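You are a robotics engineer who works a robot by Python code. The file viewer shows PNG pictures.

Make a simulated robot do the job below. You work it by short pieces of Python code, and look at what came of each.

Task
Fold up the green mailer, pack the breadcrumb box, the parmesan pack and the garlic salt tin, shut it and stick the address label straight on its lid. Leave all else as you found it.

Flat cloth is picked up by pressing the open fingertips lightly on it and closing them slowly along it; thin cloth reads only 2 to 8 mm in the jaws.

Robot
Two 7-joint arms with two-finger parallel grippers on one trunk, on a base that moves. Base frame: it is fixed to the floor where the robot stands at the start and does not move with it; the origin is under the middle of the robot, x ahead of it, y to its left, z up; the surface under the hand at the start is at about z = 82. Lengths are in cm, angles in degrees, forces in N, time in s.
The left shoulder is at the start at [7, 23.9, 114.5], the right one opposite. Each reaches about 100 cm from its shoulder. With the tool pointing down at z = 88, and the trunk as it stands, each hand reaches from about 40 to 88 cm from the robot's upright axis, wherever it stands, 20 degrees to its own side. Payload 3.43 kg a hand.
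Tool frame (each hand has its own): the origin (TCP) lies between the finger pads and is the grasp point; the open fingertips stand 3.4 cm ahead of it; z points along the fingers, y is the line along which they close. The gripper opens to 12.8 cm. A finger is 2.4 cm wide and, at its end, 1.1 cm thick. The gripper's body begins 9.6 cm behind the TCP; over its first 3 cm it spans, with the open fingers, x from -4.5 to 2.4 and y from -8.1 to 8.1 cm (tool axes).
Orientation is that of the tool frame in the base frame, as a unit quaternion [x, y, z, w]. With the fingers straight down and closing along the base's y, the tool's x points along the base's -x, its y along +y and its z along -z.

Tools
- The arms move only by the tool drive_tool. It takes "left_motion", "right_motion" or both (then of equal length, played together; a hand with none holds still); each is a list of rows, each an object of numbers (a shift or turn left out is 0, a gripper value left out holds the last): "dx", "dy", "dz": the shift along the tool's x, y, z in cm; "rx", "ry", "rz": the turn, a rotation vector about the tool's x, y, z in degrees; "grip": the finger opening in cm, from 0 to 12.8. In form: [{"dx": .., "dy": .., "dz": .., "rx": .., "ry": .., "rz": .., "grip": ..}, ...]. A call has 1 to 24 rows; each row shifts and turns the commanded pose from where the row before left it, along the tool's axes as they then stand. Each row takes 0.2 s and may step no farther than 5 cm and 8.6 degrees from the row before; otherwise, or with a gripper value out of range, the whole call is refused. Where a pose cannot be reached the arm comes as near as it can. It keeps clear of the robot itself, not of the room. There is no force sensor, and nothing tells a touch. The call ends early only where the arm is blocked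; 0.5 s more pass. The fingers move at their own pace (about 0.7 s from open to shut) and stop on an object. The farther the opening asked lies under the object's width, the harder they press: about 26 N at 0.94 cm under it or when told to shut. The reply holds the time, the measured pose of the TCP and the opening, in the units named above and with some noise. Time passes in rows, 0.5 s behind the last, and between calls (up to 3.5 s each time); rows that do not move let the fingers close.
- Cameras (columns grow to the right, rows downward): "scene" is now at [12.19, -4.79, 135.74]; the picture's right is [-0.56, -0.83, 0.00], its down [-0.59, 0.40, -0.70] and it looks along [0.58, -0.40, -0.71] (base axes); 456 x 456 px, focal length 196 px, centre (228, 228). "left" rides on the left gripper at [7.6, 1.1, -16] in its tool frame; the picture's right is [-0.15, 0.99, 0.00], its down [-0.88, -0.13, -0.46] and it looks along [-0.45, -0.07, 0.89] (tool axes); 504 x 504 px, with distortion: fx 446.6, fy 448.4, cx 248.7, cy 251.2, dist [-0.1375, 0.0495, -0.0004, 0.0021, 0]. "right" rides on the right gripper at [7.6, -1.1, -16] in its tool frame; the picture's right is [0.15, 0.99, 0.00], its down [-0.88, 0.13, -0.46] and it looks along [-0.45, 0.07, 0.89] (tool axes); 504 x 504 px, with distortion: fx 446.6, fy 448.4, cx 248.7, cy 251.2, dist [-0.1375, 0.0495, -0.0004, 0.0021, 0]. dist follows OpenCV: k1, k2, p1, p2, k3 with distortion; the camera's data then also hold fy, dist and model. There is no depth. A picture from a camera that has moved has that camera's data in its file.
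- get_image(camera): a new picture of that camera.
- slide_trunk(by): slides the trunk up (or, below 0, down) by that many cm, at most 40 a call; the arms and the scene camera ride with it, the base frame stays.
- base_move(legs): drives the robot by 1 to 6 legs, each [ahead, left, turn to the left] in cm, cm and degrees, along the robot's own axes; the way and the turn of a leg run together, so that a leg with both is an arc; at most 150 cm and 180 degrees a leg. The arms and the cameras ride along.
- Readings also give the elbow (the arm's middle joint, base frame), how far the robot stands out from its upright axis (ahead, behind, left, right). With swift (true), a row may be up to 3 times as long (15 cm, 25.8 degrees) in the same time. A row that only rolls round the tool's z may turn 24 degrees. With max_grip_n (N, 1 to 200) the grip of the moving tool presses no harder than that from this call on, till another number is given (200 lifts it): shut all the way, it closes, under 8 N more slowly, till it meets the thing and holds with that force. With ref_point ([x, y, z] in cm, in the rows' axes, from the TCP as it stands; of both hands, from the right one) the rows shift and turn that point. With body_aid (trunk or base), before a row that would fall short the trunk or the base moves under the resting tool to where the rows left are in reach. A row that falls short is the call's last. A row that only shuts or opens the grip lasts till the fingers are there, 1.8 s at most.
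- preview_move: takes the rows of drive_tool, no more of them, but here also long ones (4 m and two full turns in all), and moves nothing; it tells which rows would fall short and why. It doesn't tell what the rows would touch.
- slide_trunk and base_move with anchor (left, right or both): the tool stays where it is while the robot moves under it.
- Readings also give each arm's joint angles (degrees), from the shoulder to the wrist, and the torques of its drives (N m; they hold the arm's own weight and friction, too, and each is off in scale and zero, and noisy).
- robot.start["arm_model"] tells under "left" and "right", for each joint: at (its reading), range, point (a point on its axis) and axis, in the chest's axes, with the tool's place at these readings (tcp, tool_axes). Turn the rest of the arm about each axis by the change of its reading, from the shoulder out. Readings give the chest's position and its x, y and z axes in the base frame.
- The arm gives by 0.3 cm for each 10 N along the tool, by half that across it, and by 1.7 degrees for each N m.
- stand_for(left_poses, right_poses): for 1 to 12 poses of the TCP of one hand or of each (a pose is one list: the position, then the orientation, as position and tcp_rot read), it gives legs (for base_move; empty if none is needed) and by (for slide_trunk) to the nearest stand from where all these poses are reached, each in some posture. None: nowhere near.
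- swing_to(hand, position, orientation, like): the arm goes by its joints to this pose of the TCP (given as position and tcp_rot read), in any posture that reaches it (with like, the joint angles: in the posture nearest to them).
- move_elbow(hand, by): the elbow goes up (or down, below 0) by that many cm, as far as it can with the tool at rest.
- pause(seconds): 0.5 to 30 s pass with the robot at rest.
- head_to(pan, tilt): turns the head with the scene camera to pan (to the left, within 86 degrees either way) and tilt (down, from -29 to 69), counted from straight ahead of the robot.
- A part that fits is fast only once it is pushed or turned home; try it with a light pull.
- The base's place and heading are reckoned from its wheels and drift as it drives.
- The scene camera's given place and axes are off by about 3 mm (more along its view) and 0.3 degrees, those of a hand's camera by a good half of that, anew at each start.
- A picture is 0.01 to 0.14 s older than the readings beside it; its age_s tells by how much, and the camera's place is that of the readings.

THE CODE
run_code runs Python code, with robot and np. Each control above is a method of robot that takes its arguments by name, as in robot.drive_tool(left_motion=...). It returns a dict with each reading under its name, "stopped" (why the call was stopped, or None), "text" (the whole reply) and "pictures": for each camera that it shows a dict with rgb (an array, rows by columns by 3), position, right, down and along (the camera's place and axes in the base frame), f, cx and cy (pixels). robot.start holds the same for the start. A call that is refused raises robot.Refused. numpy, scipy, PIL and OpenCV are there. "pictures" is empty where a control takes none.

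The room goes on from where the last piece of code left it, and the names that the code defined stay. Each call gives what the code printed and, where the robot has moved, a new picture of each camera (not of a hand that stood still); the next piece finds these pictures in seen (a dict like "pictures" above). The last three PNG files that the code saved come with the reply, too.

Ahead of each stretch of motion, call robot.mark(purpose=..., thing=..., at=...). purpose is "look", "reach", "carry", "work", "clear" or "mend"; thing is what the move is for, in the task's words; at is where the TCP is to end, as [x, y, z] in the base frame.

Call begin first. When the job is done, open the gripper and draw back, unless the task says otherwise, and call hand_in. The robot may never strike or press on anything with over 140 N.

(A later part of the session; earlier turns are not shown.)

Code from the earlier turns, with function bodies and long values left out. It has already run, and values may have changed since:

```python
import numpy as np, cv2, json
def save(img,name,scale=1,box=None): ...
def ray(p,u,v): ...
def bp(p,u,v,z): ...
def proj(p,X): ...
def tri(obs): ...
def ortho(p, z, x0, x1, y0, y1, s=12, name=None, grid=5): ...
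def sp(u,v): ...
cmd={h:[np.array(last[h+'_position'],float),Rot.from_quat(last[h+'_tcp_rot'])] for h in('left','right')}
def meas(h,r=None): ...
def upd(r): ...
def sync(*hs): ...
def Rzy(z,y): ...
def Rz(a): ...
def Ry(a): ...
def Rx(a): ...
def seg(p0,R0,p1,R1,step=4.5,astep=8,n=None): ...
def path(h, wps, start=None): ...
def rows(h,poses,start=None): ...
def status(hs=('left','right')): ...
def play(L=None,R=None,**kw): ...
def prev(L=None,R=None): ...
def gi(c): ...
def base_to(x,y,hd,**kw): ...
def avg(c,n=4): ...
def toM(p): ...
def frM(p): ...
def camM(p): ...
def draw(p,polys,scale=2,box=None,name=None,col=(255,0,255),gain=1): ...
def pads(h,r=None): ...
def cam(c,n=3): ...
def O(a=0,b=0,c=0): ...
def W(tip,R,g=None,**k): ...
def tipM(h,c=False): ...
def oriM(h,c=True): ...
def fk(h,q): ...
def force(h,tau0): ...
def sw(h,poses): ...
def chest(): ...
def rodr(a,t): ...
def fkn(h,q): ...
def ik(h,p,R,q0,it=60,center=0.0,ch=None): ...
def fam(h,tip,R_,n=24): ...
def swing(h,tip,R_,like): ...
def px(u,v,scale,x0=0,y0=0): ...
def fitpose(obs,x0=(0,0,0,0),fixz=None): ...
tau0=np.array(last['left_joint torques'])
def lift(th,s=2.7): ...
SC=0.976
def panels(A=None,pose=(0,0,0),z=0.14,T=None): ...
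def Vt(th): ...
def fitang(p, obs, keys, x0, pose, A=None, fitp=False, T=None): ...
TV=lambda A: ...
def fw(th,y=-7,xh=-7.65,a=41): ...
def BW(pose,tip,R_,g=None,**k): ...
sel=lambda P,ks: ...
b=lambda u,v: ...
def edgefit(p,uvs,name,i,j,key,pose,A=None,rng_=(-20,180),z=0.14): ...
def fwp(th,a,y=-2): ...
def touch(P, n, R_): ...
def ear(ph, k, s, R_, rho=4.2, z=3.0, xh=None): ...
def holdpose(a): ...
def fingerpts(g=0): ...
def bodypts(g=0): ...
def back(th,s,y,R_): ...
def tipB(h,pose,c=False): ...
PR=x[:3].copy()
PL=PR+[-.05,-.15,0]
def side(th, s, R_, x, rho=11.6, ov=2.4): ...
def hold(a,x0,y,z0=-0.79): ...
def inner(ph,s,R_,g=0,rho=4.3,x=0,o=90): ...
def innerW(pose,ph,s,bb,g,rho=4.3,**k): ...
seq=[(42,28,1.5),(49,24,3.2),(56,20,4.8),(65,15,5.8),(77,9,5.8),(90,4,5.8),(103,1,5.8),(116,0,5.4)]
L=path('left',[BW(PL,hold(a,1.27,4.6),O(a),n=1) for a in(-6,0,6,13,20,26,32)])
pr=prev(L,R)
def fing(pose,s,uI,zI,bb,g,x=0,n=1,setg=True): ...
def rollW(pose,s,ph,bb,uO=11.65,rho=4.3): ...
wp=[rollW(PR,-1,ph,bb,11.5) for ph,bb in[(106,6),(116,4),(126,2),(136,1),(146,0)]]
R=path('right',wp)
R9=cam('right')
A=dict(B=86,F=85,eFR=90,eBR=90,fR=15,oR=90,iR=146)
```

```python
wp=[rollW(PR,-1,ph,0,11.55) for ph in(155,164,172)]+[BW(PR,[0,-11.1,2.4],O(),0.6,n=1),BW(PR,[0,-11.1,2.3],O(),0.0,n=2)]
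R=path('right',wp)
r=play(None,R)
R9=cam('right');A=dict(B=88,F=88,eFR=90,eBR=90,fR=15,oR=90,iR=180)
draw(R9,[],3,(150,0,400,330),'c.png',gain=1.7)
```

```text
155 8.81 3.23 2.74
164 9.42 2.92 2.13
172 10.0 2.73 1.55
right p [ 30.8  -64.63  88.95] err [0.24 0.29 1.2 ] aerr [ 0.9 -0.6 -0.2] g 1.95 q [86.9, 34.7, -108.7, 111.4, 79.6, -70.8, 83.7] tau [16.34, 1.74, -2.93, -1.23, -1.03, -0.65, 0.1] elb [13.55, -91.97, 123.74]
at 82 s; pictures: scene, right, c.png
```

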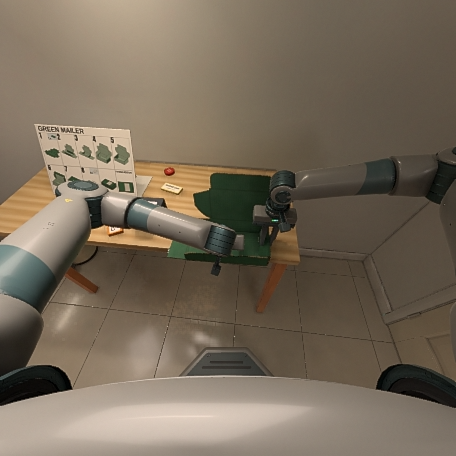

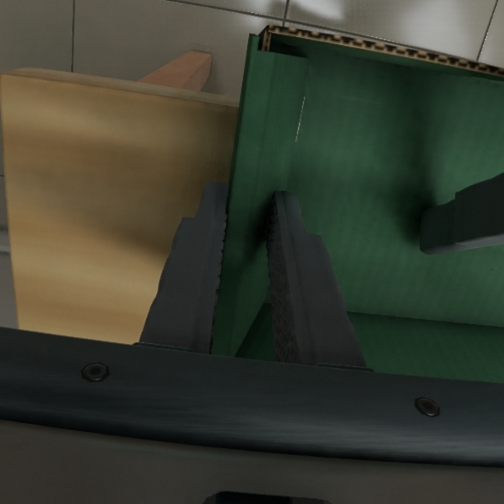

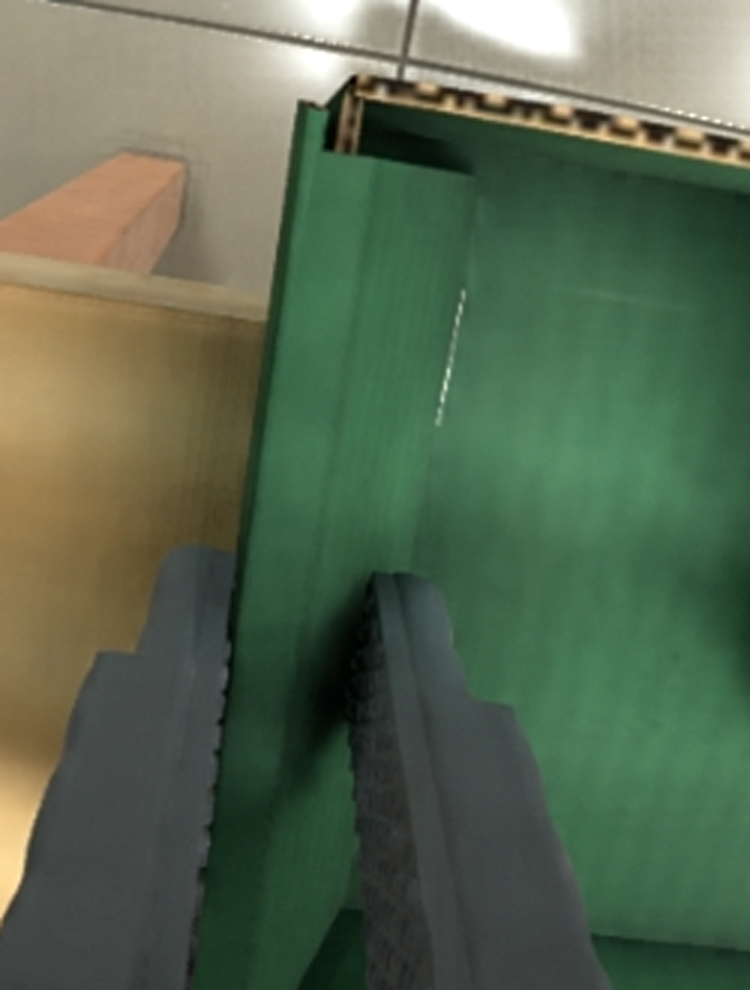

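```python
def toB(X,pose): return Rz(-pose[2]).apply(np.asarray(X)-[pose[0],pose[1],0])
c=lambda u,v:px(u,v,3,150,0)
print(toB(R9['position'],PR),tipB('right',PR))
for n_,uv,z in[('bot corner',(477,176),0.6),('tab a',(464,290),0.4),('tab b',(438,425),0.4),('top',(376,158),7.1),('strip outer',(325,152),7.1),('outer top',(300,102),6.9),('front corner',(355,77),6.8),('back bottom',(345,910),0.6)]:
    print(n_,toB(bp(R9,*c(*uv),z),PR).round(2))
S=cam('scene');draw(S,[],14,(235,215,295,275),'b.png',gain=1.8)
draw(R9,[],8,(240,20,330,160),'c.png',gain=2.2)
```

```text
[ -7.64798406 -11.98668077  22.74853368] [  0.14796563 -10.68478399   3.50065989]
bot corner [-6.65 -8.62  0.6 ]
tab a [-4.87 -8.46  0.4 ]
tab b [-2.63 -8.47  0.4 ]
top [ -6.96 -10.74   7.1 ]
strip outer [ -6.94 -11.3    7.1 ]
outer top [ -7.41 -11.65   6.9 ]
front corner [ -7.75 -11.09   6.8 ]
back bottom [ 7.08 -8.5   0.6 ]
at 82 s; pictures: b.png, c.png
```

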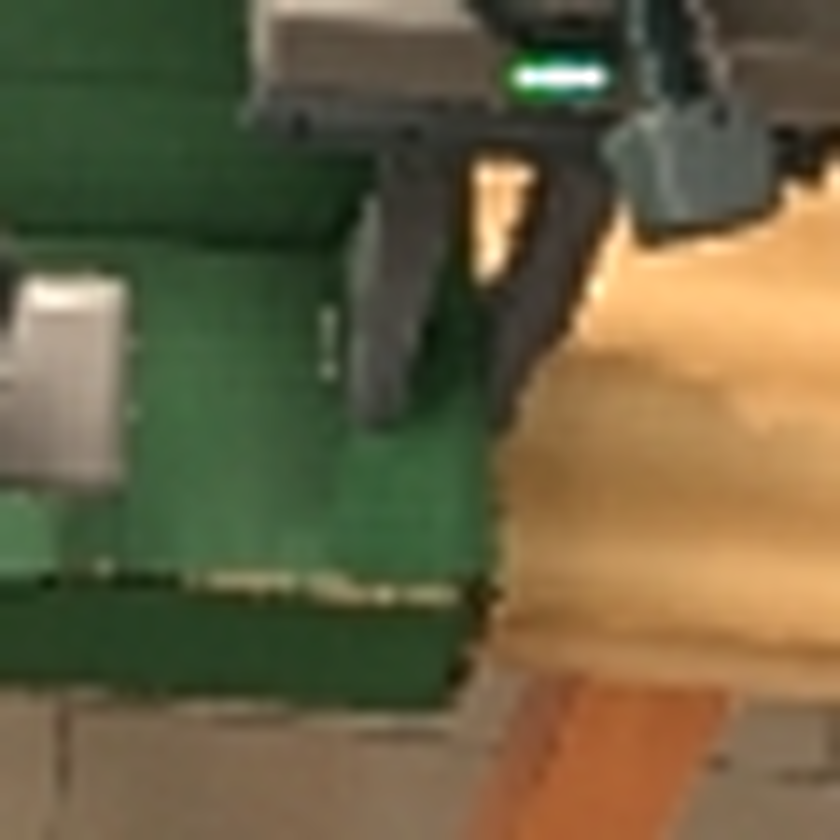

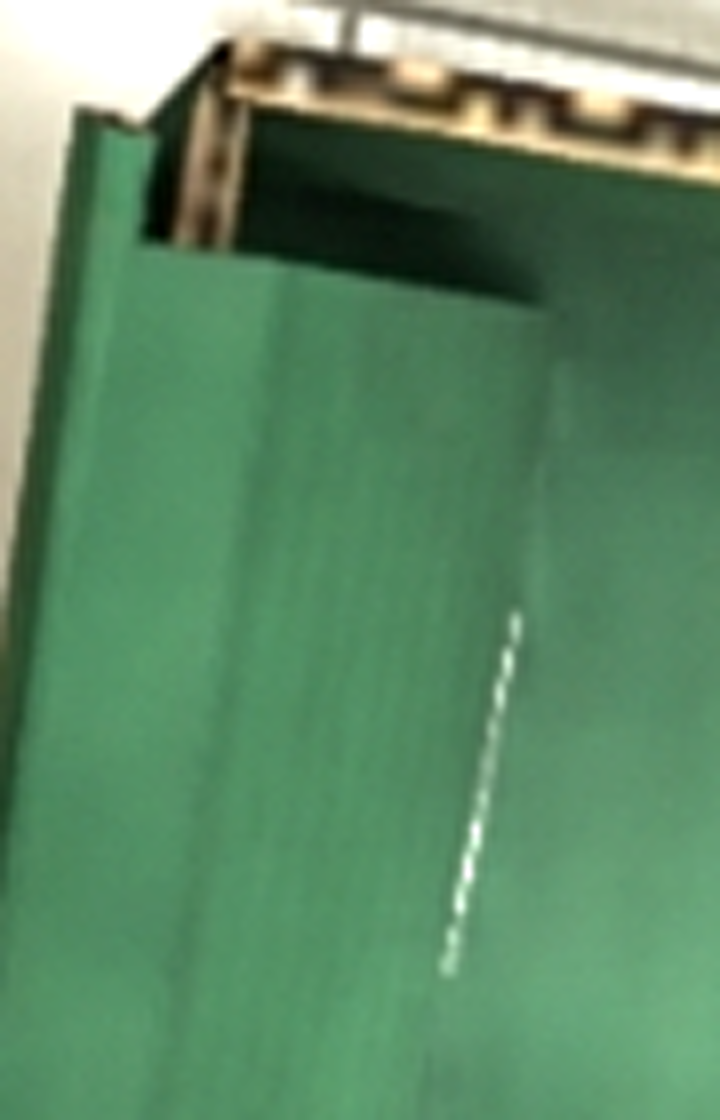

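```python
R=path('right',[BW(PR,[0,-11.0,3.5],O(),n=2),BW(PR,[0,-11.05,3.9],O(),n=3)])
r=play(None,R)
R9=cam('right');print(tipB('right',PR))
draw(R9,[],3,(150,0,400,330),'c.png',gain=1.7)
```

```text
right p [ 30.64 -64.53  89.12] err [ 0.06  0.34 -0.23] aerr [ 1.2 -0.4 -0.2] g 1.91 q [87.0, 35.0, -108.4, 112.1, 79.6, -71.1, 84.1] tau [35.46, 4.39, 8.03, 0.37, -0.2, -1.8, 0.13] elb [13.7, -92.35, 123.5]
[ -0.05195753 -10.63291553   3.67085035]
at 83 s; pictures: scene, c.png
```

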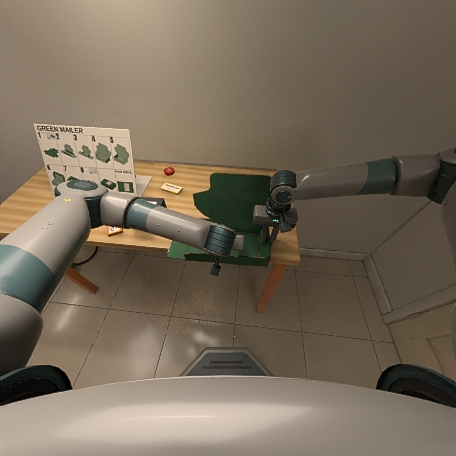

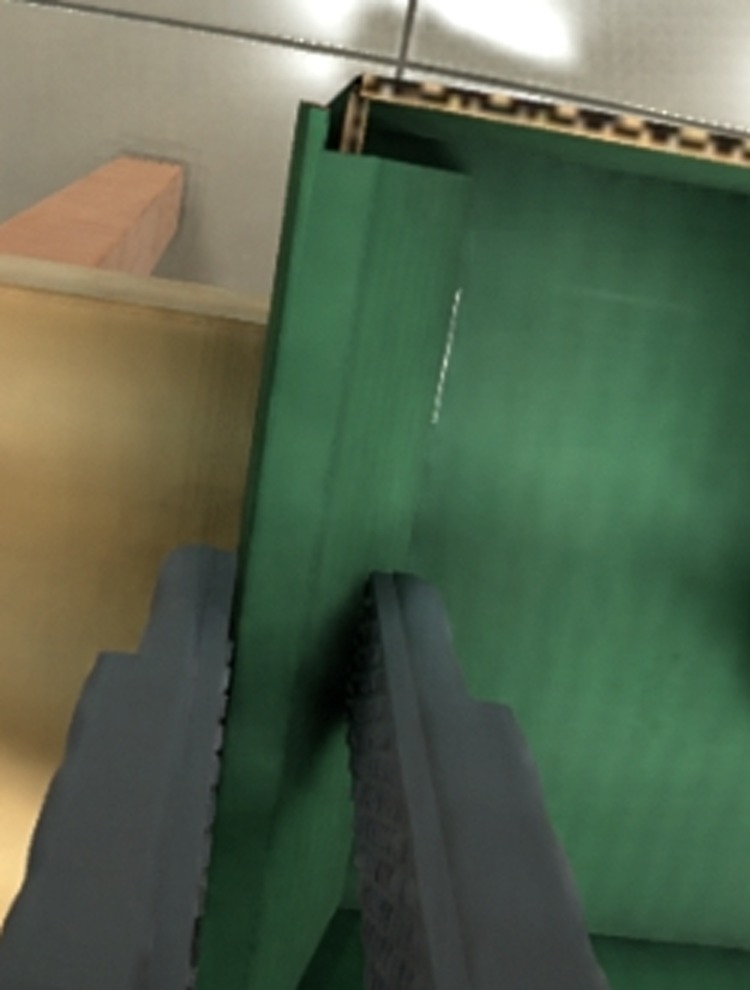

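```python
wp=[BW(PR,[0,-10.45,3.6],O(),2.6,n=1),BW(PR,[0,-10.05,3.2],O(),3.4,n=2),BW(PR,[0,-10.0,0.85],O(),n=3),
    BW(PR,[0,-10.3,0.85],O(),2.6,n=1),BW(PR,[0,-10.65,0.85],O(),1.9,n=1),BW(PR,[0,-10.95,0.85],O(),1.2,n=1),BW(PR,[0,-11.05,0.85],O(),0,n=2)]
R=path('right',wp);r=play(None,R)
R9=cam('right');print(tipB('right',PR))
draw(R9,[],3,(150,0,400,330),'c.png',gain=1.7)
```

```text
right p [ 30.8  -64.54  86.92] err [0.22 0.33 0.62] aerr [ 1.5 -0.3 -0.2] g 2.15 q [84.6, 34.2, -109.5, 109.8, 77.9, -69.1, 83.2] tau [23.78, 4.45, 1.52, -0.22, -0.95, -1.5, 0.17] elb [13.74, -91.97, 122.68]
[  0.08648263 -10.57772887   1.47114962]
at 87 s; pictures: scene, right, c.png
```

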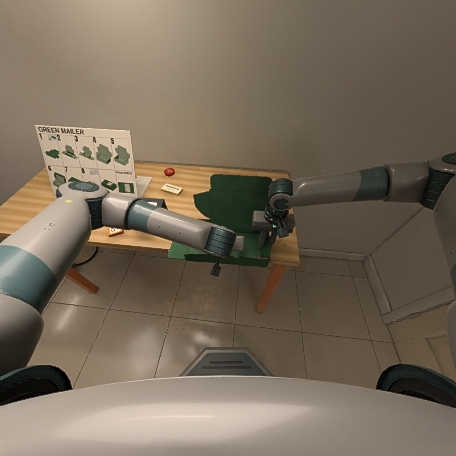

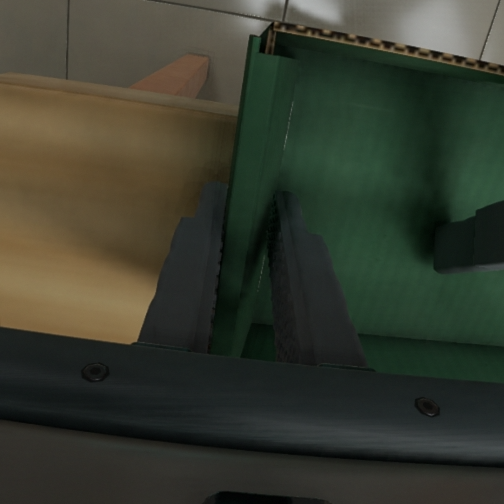

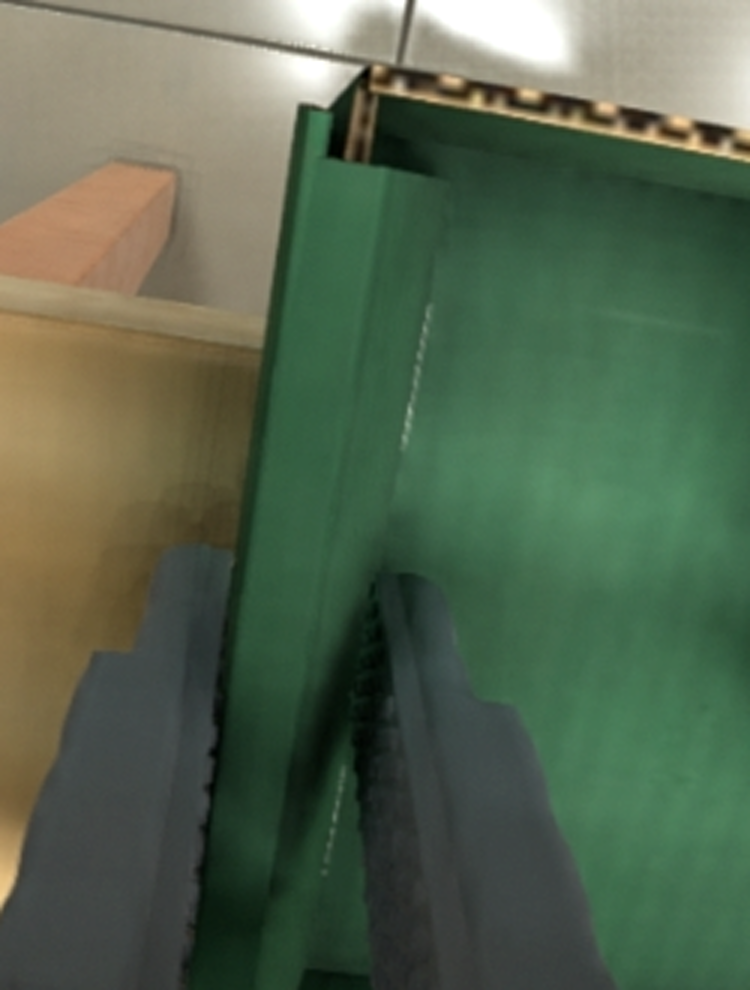

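```python
def wallinfo(pts):
    for n_,uv,z in pts: print(n_,toB(bp(R9,*c(*uv),z),PR).round(2))
wallinfo([('bot corner',(446,182),0.6),('tab a',(431,303),0.4),('tab b',(402,448),0.4),('tab c',(343,768),0.4),('top',(386,168),7.1),('outer top',(300,104),6.9),('front corner',(372,67),6.8)])
R=path('right',[BW(PR,[0,-11.05,1.5],O(),n=2),BW(PR,[0,-11.1,1.85],O(),n=3)]);r=play(None,R)
R9=cam('right');print(tipB('right',PR));status(['left'])
draw(R9,[],3,(150,0,400,330),'c.png',gain=1.7)
```

```text
bot corner [-6.78 -9.29  0.6 ]
tab a [-5.06 -9.17  0.4 ]
tab b [-2.86 -9.21  0.4 ]
tab c [ 2.72 -9.24  0.4 ]
top [ -7.1  -10.77   7.1 ]
outer top [ -7.55 -11.66   6.9 ]
front corner [ -7.98 -11.03   6.8 ]
right p [ 30.44 -65.01  87.09] err [-0.12 -0.09 -0.21] aerr [-0.1  0.  -0.2] g 0.88 q [85.1, 34.0, -109.8, 110.3, 77.7, -70.7, 84.0] tau [36.14, -0.4, 11.36, 1.02, -0.4, 0.38, 0.23] elb [13.8, -91.95, 122.66]
[ -0.07964273 -11.23489838   1.6400068 ]
left p [ 35.07 -50.    85.76] err [0.01 0.02 1.01] aerr [-0.5 -0.3  0. ] g 7.93 q [71.8, 18.0, -106.1, 117.8, 31.9, -86.7, 104.1] tau [12.66, 1.61, 3.46, 0.81, 1.8, 0.66, 0.15] elb [36.5, -15.67, 113.3]
at 88 s; pictures: scene, right, c.png
```

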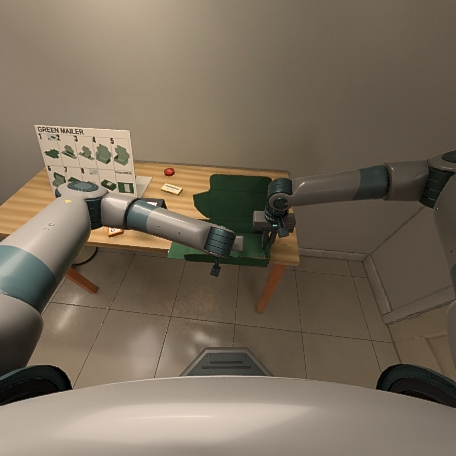

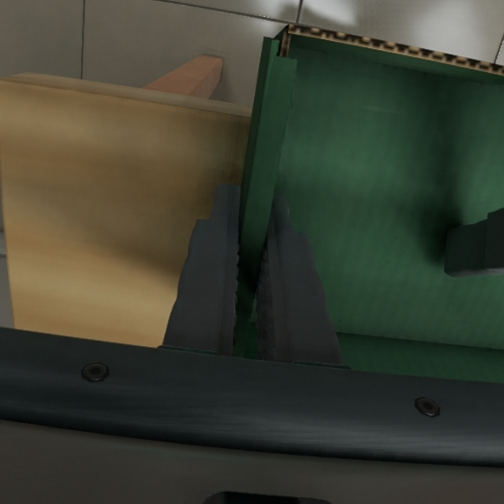

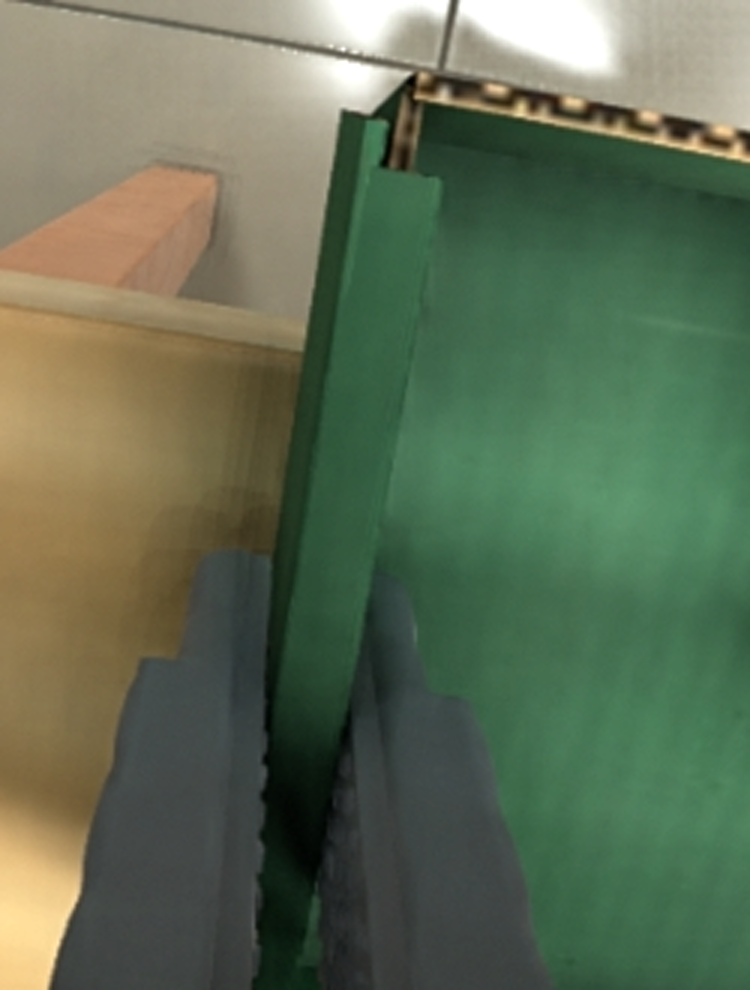

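```python
robot.mark(purpose='clear',thing='right side wall of the green mailer',at=list(map(float,BW(PR,[0,-10.6,5],O())['p'])))
R=path('right',[BW(PR,[0,-11.15,1.25],O(),n=2),BW(PR,[0,-11.1,1.45],O(),3.6,n=3),BW(PR,[0,-10.6,5],O(),n=2)]);r=play(None,R)
R9=cam('right');print(tipB('right',PR))
draw(R9,[],3,(150,0,400,330),'c.png',gain=1.7)
S=cam('scene');draw(S,[],6,(150,150,320,310),'b.png',gain=1.4)
```

```text
right p [ 30.62 -64.42  90.43] err [-0.11  0.02 -0.02] aerr [-0.1  0.  -0.2] g 3.58 q [87.5, 34.2, -107.7, 112.0, 80.5, -73.2, 84.3] tau [31.92, -0.71, 8.47, 0.78, -0.25, 0.33, 0.14] elb [13.91, -91.83, 124.36]
[ -0.10726408 -10.61867029   4.9800068 ]
at 90 s; pictures: scene, right, c.png, b.png
```

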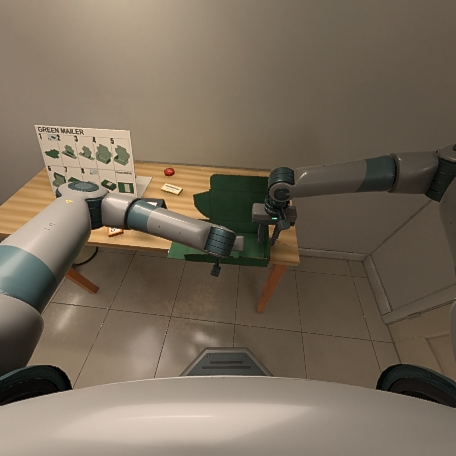

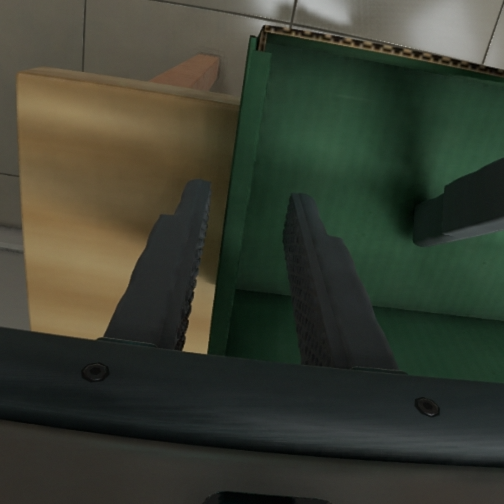

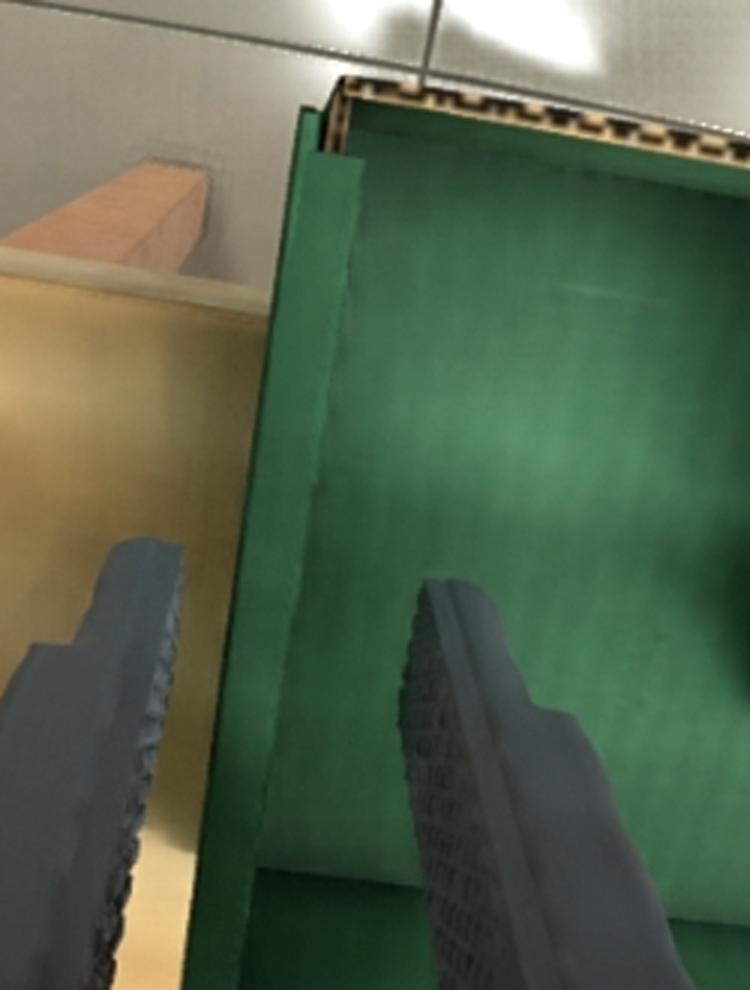

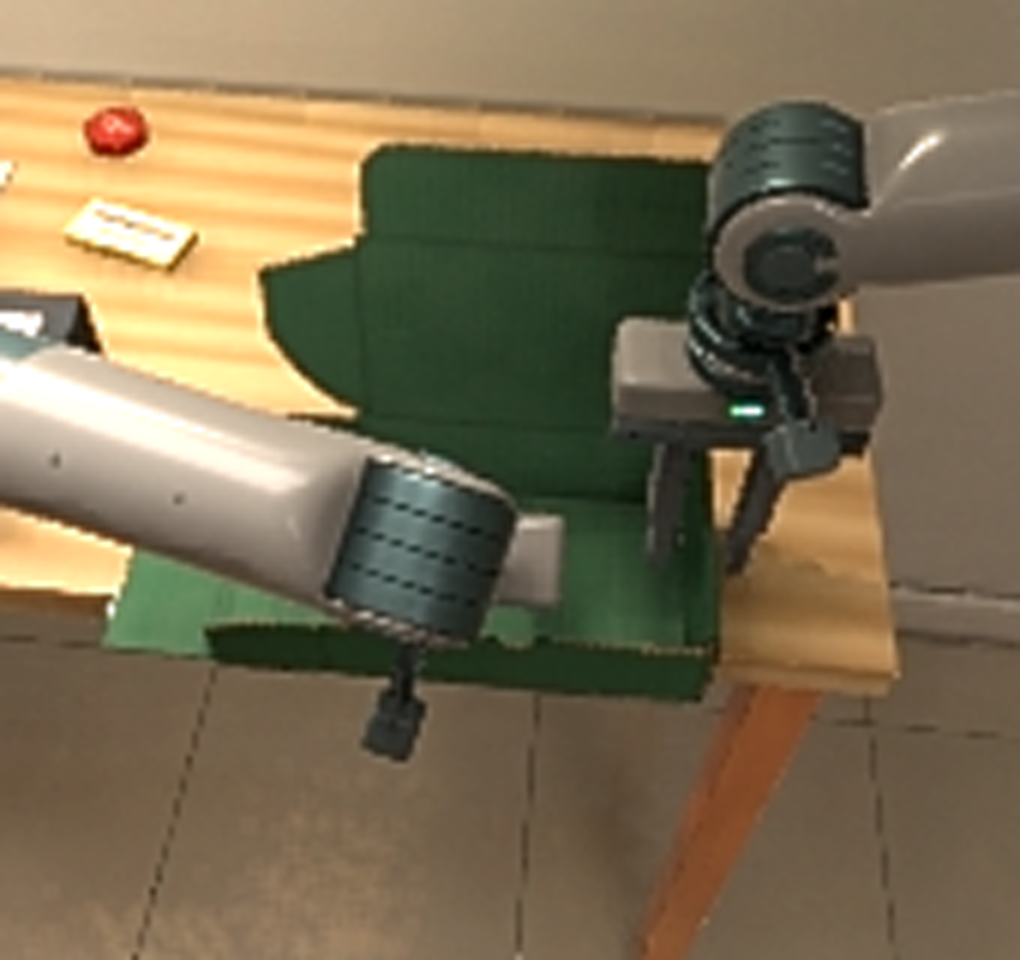

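```python
PR=PR+[-.15,0,0];PL=PR+[-.05,-.15,0]
L=path('left',[BW(PL,[0.5,5,2.5],O(31,-3),0,n=1),BW(PL,[0.5,12,3.8],O(25,-14),n=2),BW(PL,[2.5,20,4],O(14,-29),n=3),BW(PL,[7.5,22,3.8],O(5,-38),n=2),BW(PL,[10.5,20,3.3],O(-1,-43),n=1),BW(PL,[10.4,15.6,3],O(-3,-46),n=2),dict(n=3)])
R=path('right',[BW(PR,[0,-10.6,8.6],O(3),n=2),BW(PR,[0.3,-9,9],O(8),n=2),BW(PR,[1.0,-4.2,8.6],O(22),8,n=3),BW(PR,[1.1,-4.2,2],O(32),n=4),BW(PR,hold(32,1.27,-4.2),O(32),n=3)])
print(sw('left',L),sw('right',R));pr=prev(L,R)
def gpts(p,R_,g): return p+R_.apply(np.r_[fingerpts(g)[::4],bodypts(g)]+[0,0,3.4])
from scipy.spatial import cKDTree
def gap(L,R,gl=8,gr=8):
    n=max(len(L or[]),len(R or[]));L=(L or[cmd['left']+[None]]);R=(R or[cmd['right']+[None]])
    return np.array([cKDTree(gpts(*L[min(i,len(L)-1)][:2],gl)).query(gpts(*R[min(i,len(R)-1)][:2],gr))[0].min() for i in range(n)]).round(1)
print(gap(L,R))
if 'every row' in pr['text'] and gap(L,R).min()>2.5:
    robot.mark(purpose='reach',thing='back left ear of the green mailer',at=list(map(float,L[-1][0])))
    r=play(L,R);print(tipB('right',PR))
    L9=cam('left');S=cam('scene');A=dict(B=88,F=86,eFR=90,eBR=90,fR=15,oR=90,iR=180)
    draw(L9,sel(panels(A,PL,z=0.3),['B','floor','slot','eBL','oL','iL','fL']),2,None,'c.png',gain=2)
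    draw(S,panels(A,PR+[0,.8,0]).values(),6,(130,150,300,310),'b.png')
```

```text
[44. 43. 43. 45. 47. 50. 55. 60. 66. 66. 66. 66. 66. 66.] [48. 47. 46. 45. 44. 43. 43. 42. 42. 42. 43. 43. 43. 44.]
every row is in reach
[ 3.7  8.5 12.4 14.4 15.6 16.8 16.8 18.5 18.4 16.8 15.4 15.6 15.8 16. ]
left p [ 50.03 -40.99  87.43] err [0.04 0.07 0.02] aerr [ 0.2 -0.1  0.1] g 0.0 q [71.3, 37.4, -93.5, 74.1, 127.6, -54.9, 12.7] tau [25.67, 2.67, 10.51, 1.86, 0.87, -0.08, 0.15] elb [34.89, -1.48, 115.12]
right p [ 32.2  -58.03  85.76] err [0.14 0.11 1.01] aerr [-0.3 -0.7 -0.3] g 7.96 q [80.2, 22.3, -117.4, 123.4, 33.7, -84.9, 119.4] tau [16.81, -0.05, 0.18, 0.96, 1.33, 2.11, 0.24] elb [18.55, -84.94, 118.35]
[ 1.23519961 -4.06100751  0.85189322]
at 94 s; pictures: scene, right, left, c.png, b.png
```

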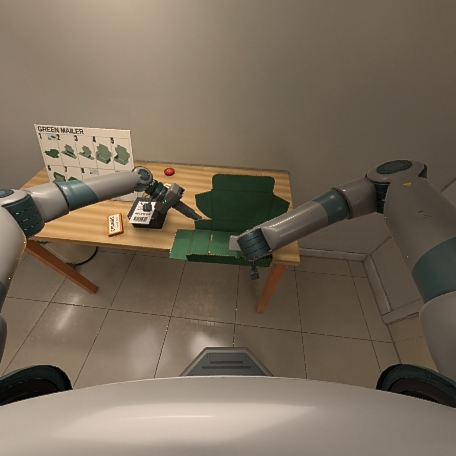

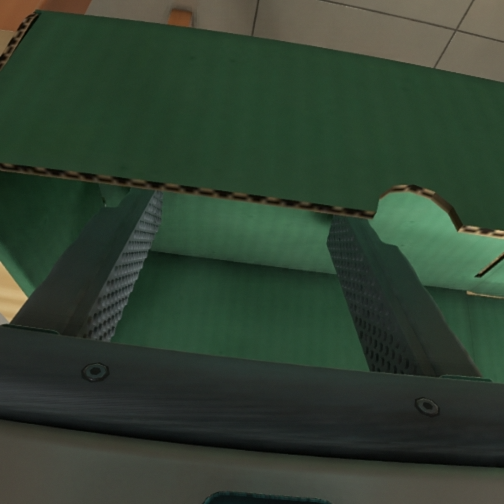

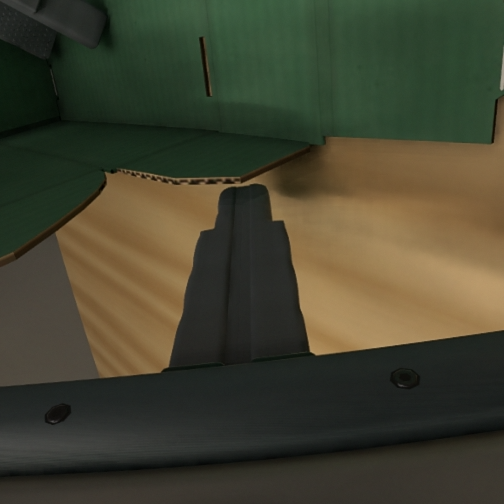

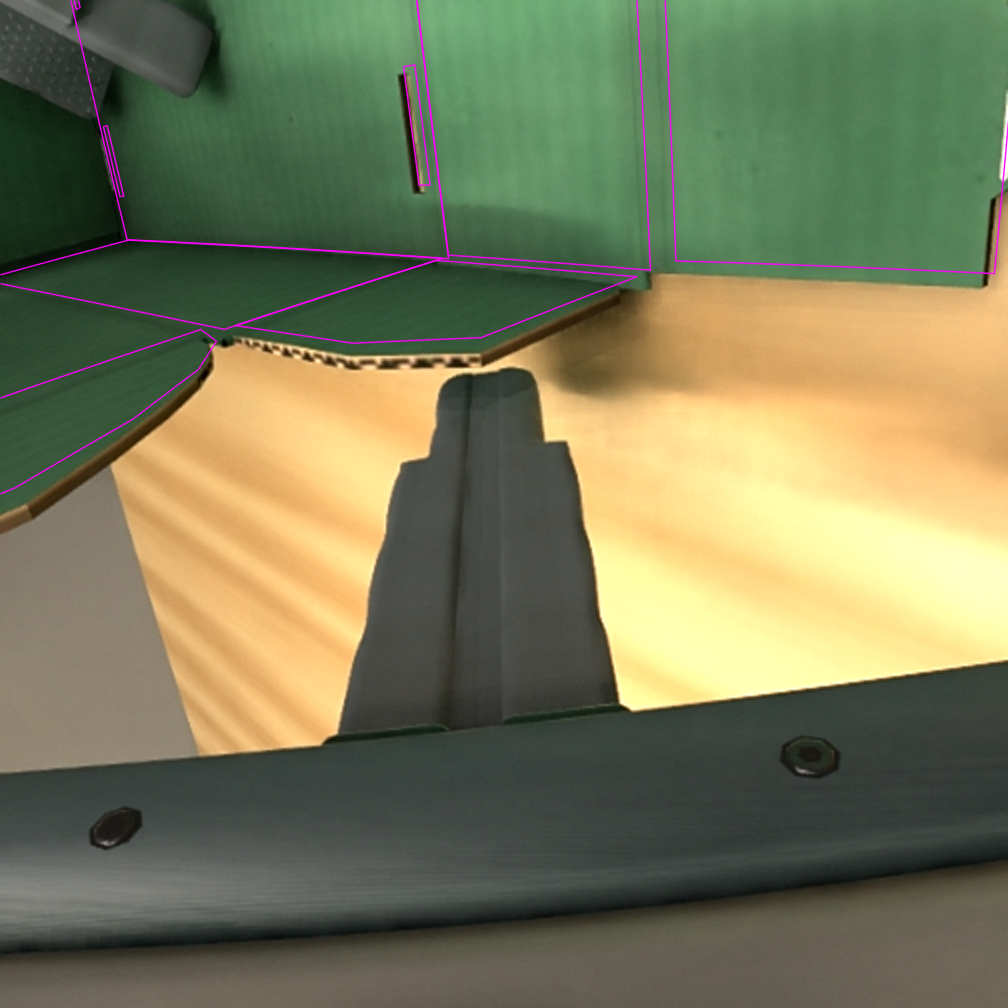

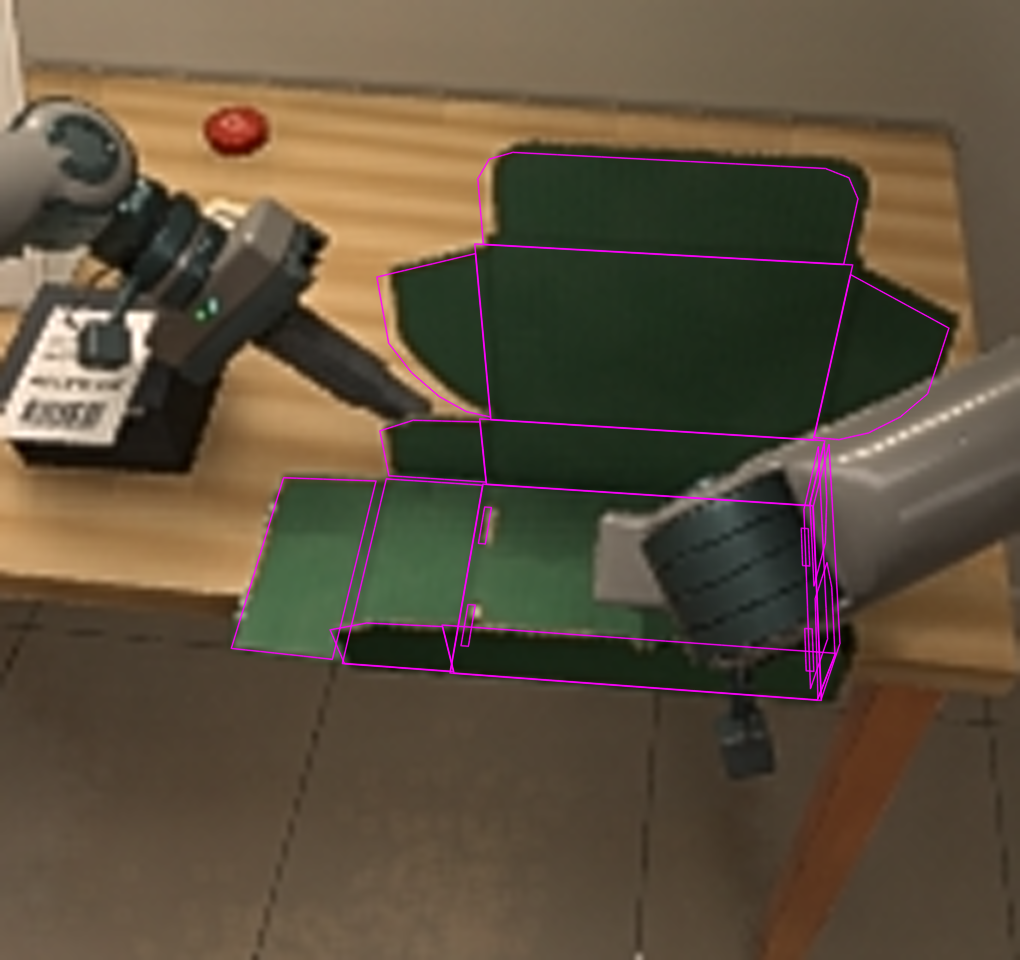

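```python
x=fitpose([(L9,np.array(X)*SC,px(*uv,2)) for X,uv in[((2.45,11.06,0),(405,74)),((5.55,11.06,0),(419,193)),((6.95,26,0),(984,286)),((7.45,18.65,0),(647,288))]],x0=(-8,-4,-5,0),fixz=0.28)
assert abs(x[2]+5)<2.5 and abs(x[0]+8.2)<1 and abs(x[1]+4.3)<1
PL=x[:3].copy()
wp=[BW(PL,ear(ph,1,1,O(a,-47),xh=7.45),O(a,-47),n=1) for ph,a in[(3,-3),(22,-1),(42,3),(62,8),(82,12),(98,15),(113,17),(126,18)]]
wp+=[dict(n=1),BW(PL,[2.6,13,3.5],O(17,-46),n=1),BW(PL,[0.5,17.5,4],O(16,-44),n=2),BW(PL,[-4.5,21.5,4],O(15,-42),n=2),BW(PL,[-9.3,21.5,3.6],O(15,-42),n=1),BW(PL,[-10.5,19,3.2],O(15,-42),n=1),BW(PL,[-10.2,15.6,3],O(15,-42),n=1)]
L=path('left',wp);print(sw('left',L),gap(L,None,0,8));pr=prev(L)
if 'every row' in pr['text']:
    robot.mark(purpose='work',thing='back left ear of the green mailer',at=list(map(float,L[7][0])))
    r=play(L)
    L9=cam('left');S=cam('scene');A=dict(B=88,F=86,eFR=90,eBR=90,fR=15,oR=90,iR=180,eBL=85)
    draw(L9,sel(panels(A,PL,z=0.3),['B','floor','slot','eBL','eFL','F','oL']),2,None,'c.png',gain=2)
```

```text
fit [-8.19 -4.31 -4.73  0.  ] res [ 1.   1.2  1.6  0.7 -0.4  1.1 -0.8 -3.4]
[64. 63. 60. 57. 55. 54. 54. 53. 53. 53. 52. 51. 49. 48. 44. 42. 42.] [16.2 15.8 14.8 13.3 11.5 10.3  9.5  8.8  8.8 11.5 13.3 15.4 17.2 19.3
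 19.1 16.9 13.7]
every row is in reach
left p [ 29.88 -34.22  87.58] err [-0.11  0.08  0.09] aerr [ 0.  -0.1  0.1] g 0.0 q [68.3, 59.8, -104.8, 125.5, 69.1, -26.7, 55.6] tau [15.85, 5.42, 10.37, 3.45, 0.37, 0.63, 0.13] elb [26.59, 13.37, 117.32]
at 99 s; pictures: scene, left, c.png
```

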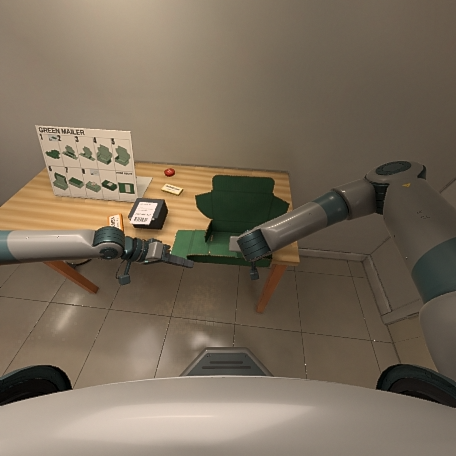

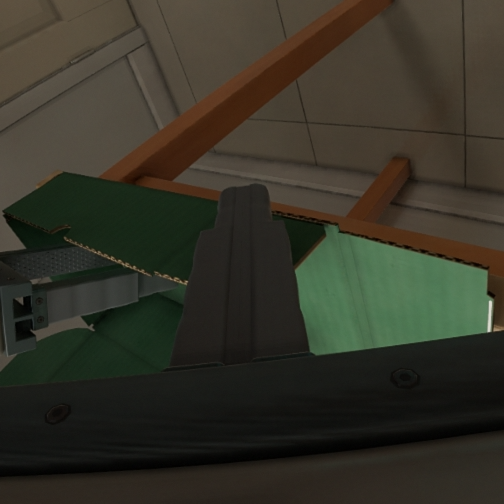

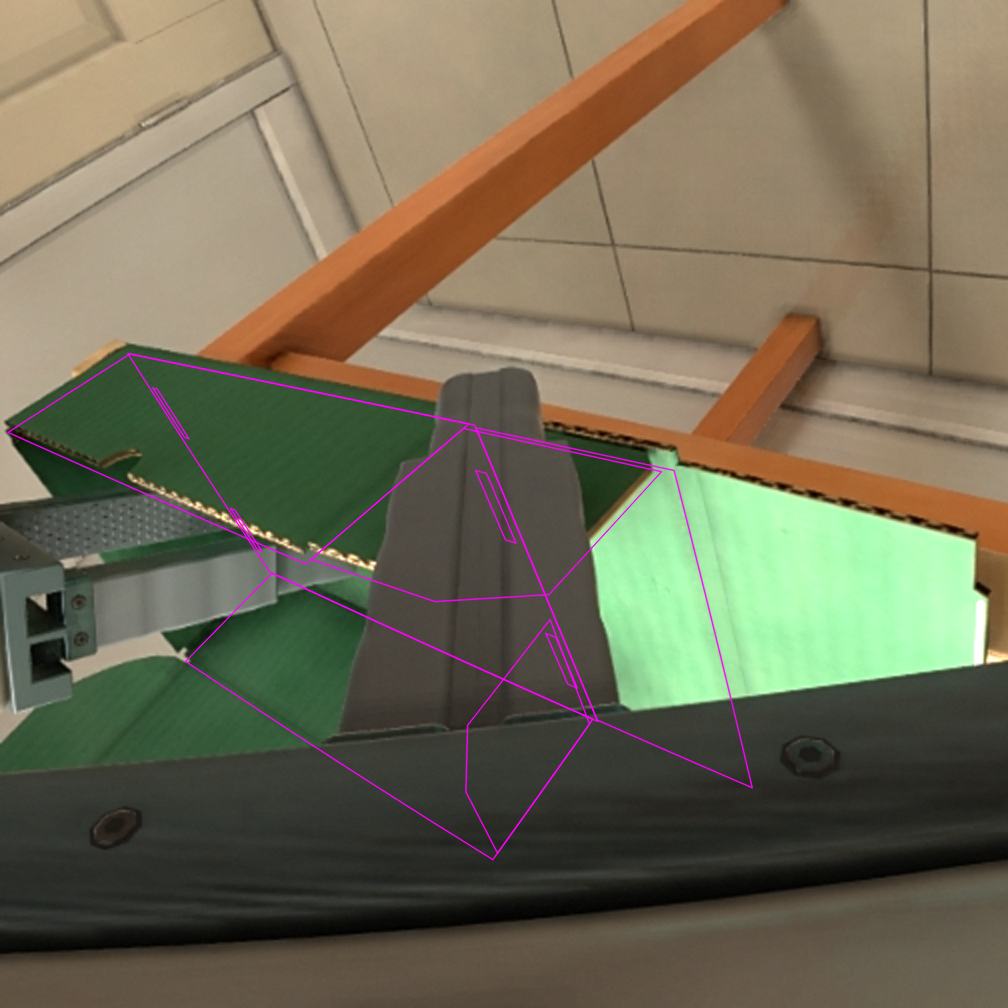

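```python
RE=O(15,-42);RS=O(0,-42)
wp=[BW(PL,ear(ph,-1,1,RE,xh=-7.6),RE,n=1) for ph in(5,25,45,65,85,100,114,126)]
wp+=[dict(n=1),BW(PL,[-2.9,13.3,3.5],RE,n=1),BW(PL,[-3,17.5,4],O(11,-42),n=1),BW(PL,[-4.5,25.5,3.8],O(5,-42),n=2),BW(PL,[-6,29,1.3],RS,n=2),BW(PL,[-6.2,27.8,-2.3],RS,n=2)]
L=path('left',wp);print(sw('left',L),gap(L,None,0,8));pr=prev(L)
if 'every row' in pr['text']:
    robot.mark(purpose='work',thing='front left ear of the green mailer',at=list(map(float,L[7][0])))
    r=play(L)
    L9=cam('left');S=cam('scene');A=dict(B=88,F=86,eFR=90,eBR=90,fR=15,oR=90,iR=180,eBL=85,eFL=85)
    draw(L9,sel(panels(A,PL,z=0.3),['B','floor','slot','eBL','eFL','F','oL','iL']),2,None,'c.png',gain=2)
    draw(S,panels(A,PR+[0.1,.4,0]).values(),6,(130,150,300,310),'b.png')
```

```text
[43. 45. 46. 47. 47. 47. 47. 47. 47. 48. 49. 50. 52. 53. 55. 55. 56.] [13.6 13.7 13.2 11.9 10.2  9.2  8.4  7.7  7.7 11.1 15.2 19.3 23.3 25.2
 27.1 26.8 26.6]
every row is in reach
left p [ 38.38 -24.37  82.17] err [-0.08 -0.01 -0.11] aerr [-0.1  0.2  0. ] g 0.0 q [65.7, 60.7, -99.9, 98.8, 120.5, -43.5, 8.0] tau [17.73, 7.58, 10.36, 2.56, 0.67, 0.03, 0.25] elb [25.8, 13.89, 116.64]
at 103 s; pictures: scene, left, c.png, b.png
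```

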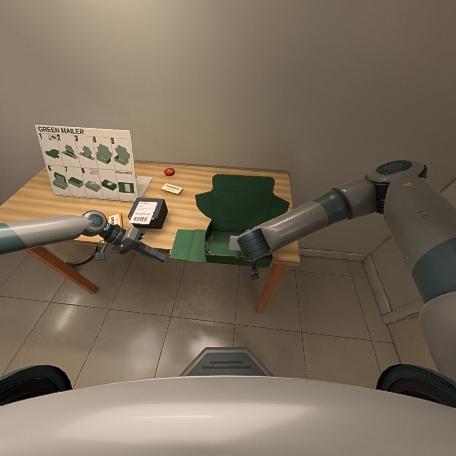

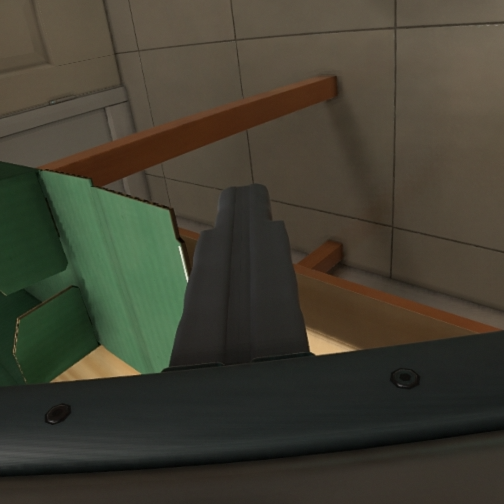

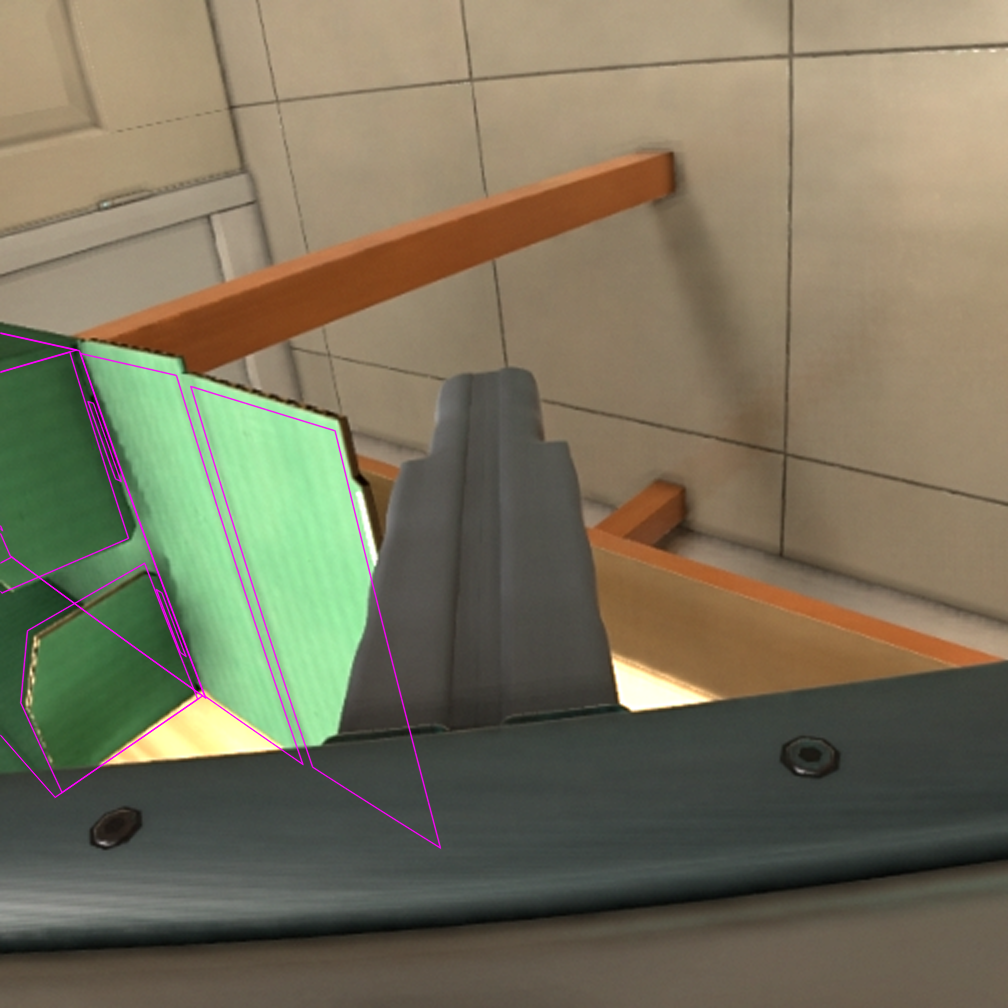

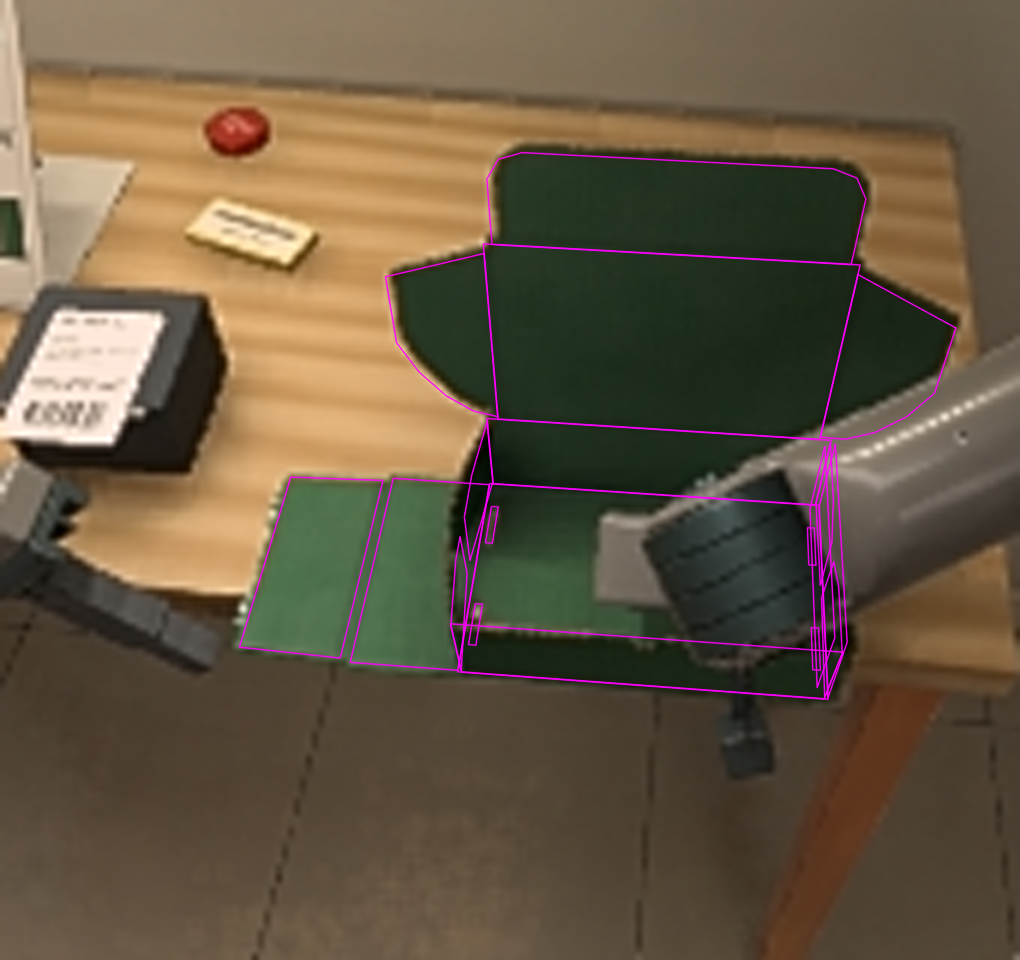

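```python
PL=PL+[-.15,0.05,0]
seq=[(6,12.8),(14,12.6),(23,12.3),(33,11.9),(44,11.6),(55,11.4)]
wp=[BW(PL,side(-2,1,RS,-6.2,12.9),RS,n=2)]+[BW(PL,side(th,1,RS,-6.1,rho),RS,n=1) for th,rho in seq]
wp+=[BW(PL,side(th,1,O(0,-bb),x,11.4),O(0,-bb),n=1) for th,bb,x in[(63,42,-5.5),(72,41,-4),(81,40,-2.3),(90,38,-1)]]+[BW(PL,inner(ph,1,O(0,-bb),x=x),O(0,-bb),n=1) for ph,bb,x in[(18,35,-.3),(35,31,0)]]
L=path('left',wp);print(sw('left',L),gap(L,None,0,8));pr=prev(L)
if 'every row' in pr['text']:
    robot.mark(purpose='work',thing='left side wall of the green mailer',at=list(map(float,L[-1][0])))
    r=play(L)
    L9=cam('left');S=cam('scene');A=dict(B=88,F=86,eFR=90,eBR=90,fR=15,oR=90,iR=180,eBL=90,eFL=90,oL=90,iL=35)
    draw(L9,sel(panels(A,PL,z=0.2),['B','floor','F','oL','iL']),2,None,'c.png',gain=2)
    draw(S,[],6,(130,150,300,310),'b.png',gain=1.4)
```

```text
[55. 54. 53. 52. 51. 50. 49. 48. 48. 48. 49. 50. 50. 50.] [25.  23.5 23.1 22.5 21.4 19.8 17.8 15.8 14.4 12.7 11.   9.3  8.   6.9]
every row is in reach
left p [ 37.65 -44.41  96.42] err [-0.08  0.04  0.1 ] aerr [ 0.3 -0.1  0.1] g 0.0 q [91.3, 38.4, -108.0, 109.6, 100.9, -45.8, 58.9] tau [23.85, -0.46, 12.63, 0.9, 0.38, 0.98, 0.21] elb [36.62, -1.36, 126.51]
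at 106 s; pictures: scene, left, c.png, b.png
```

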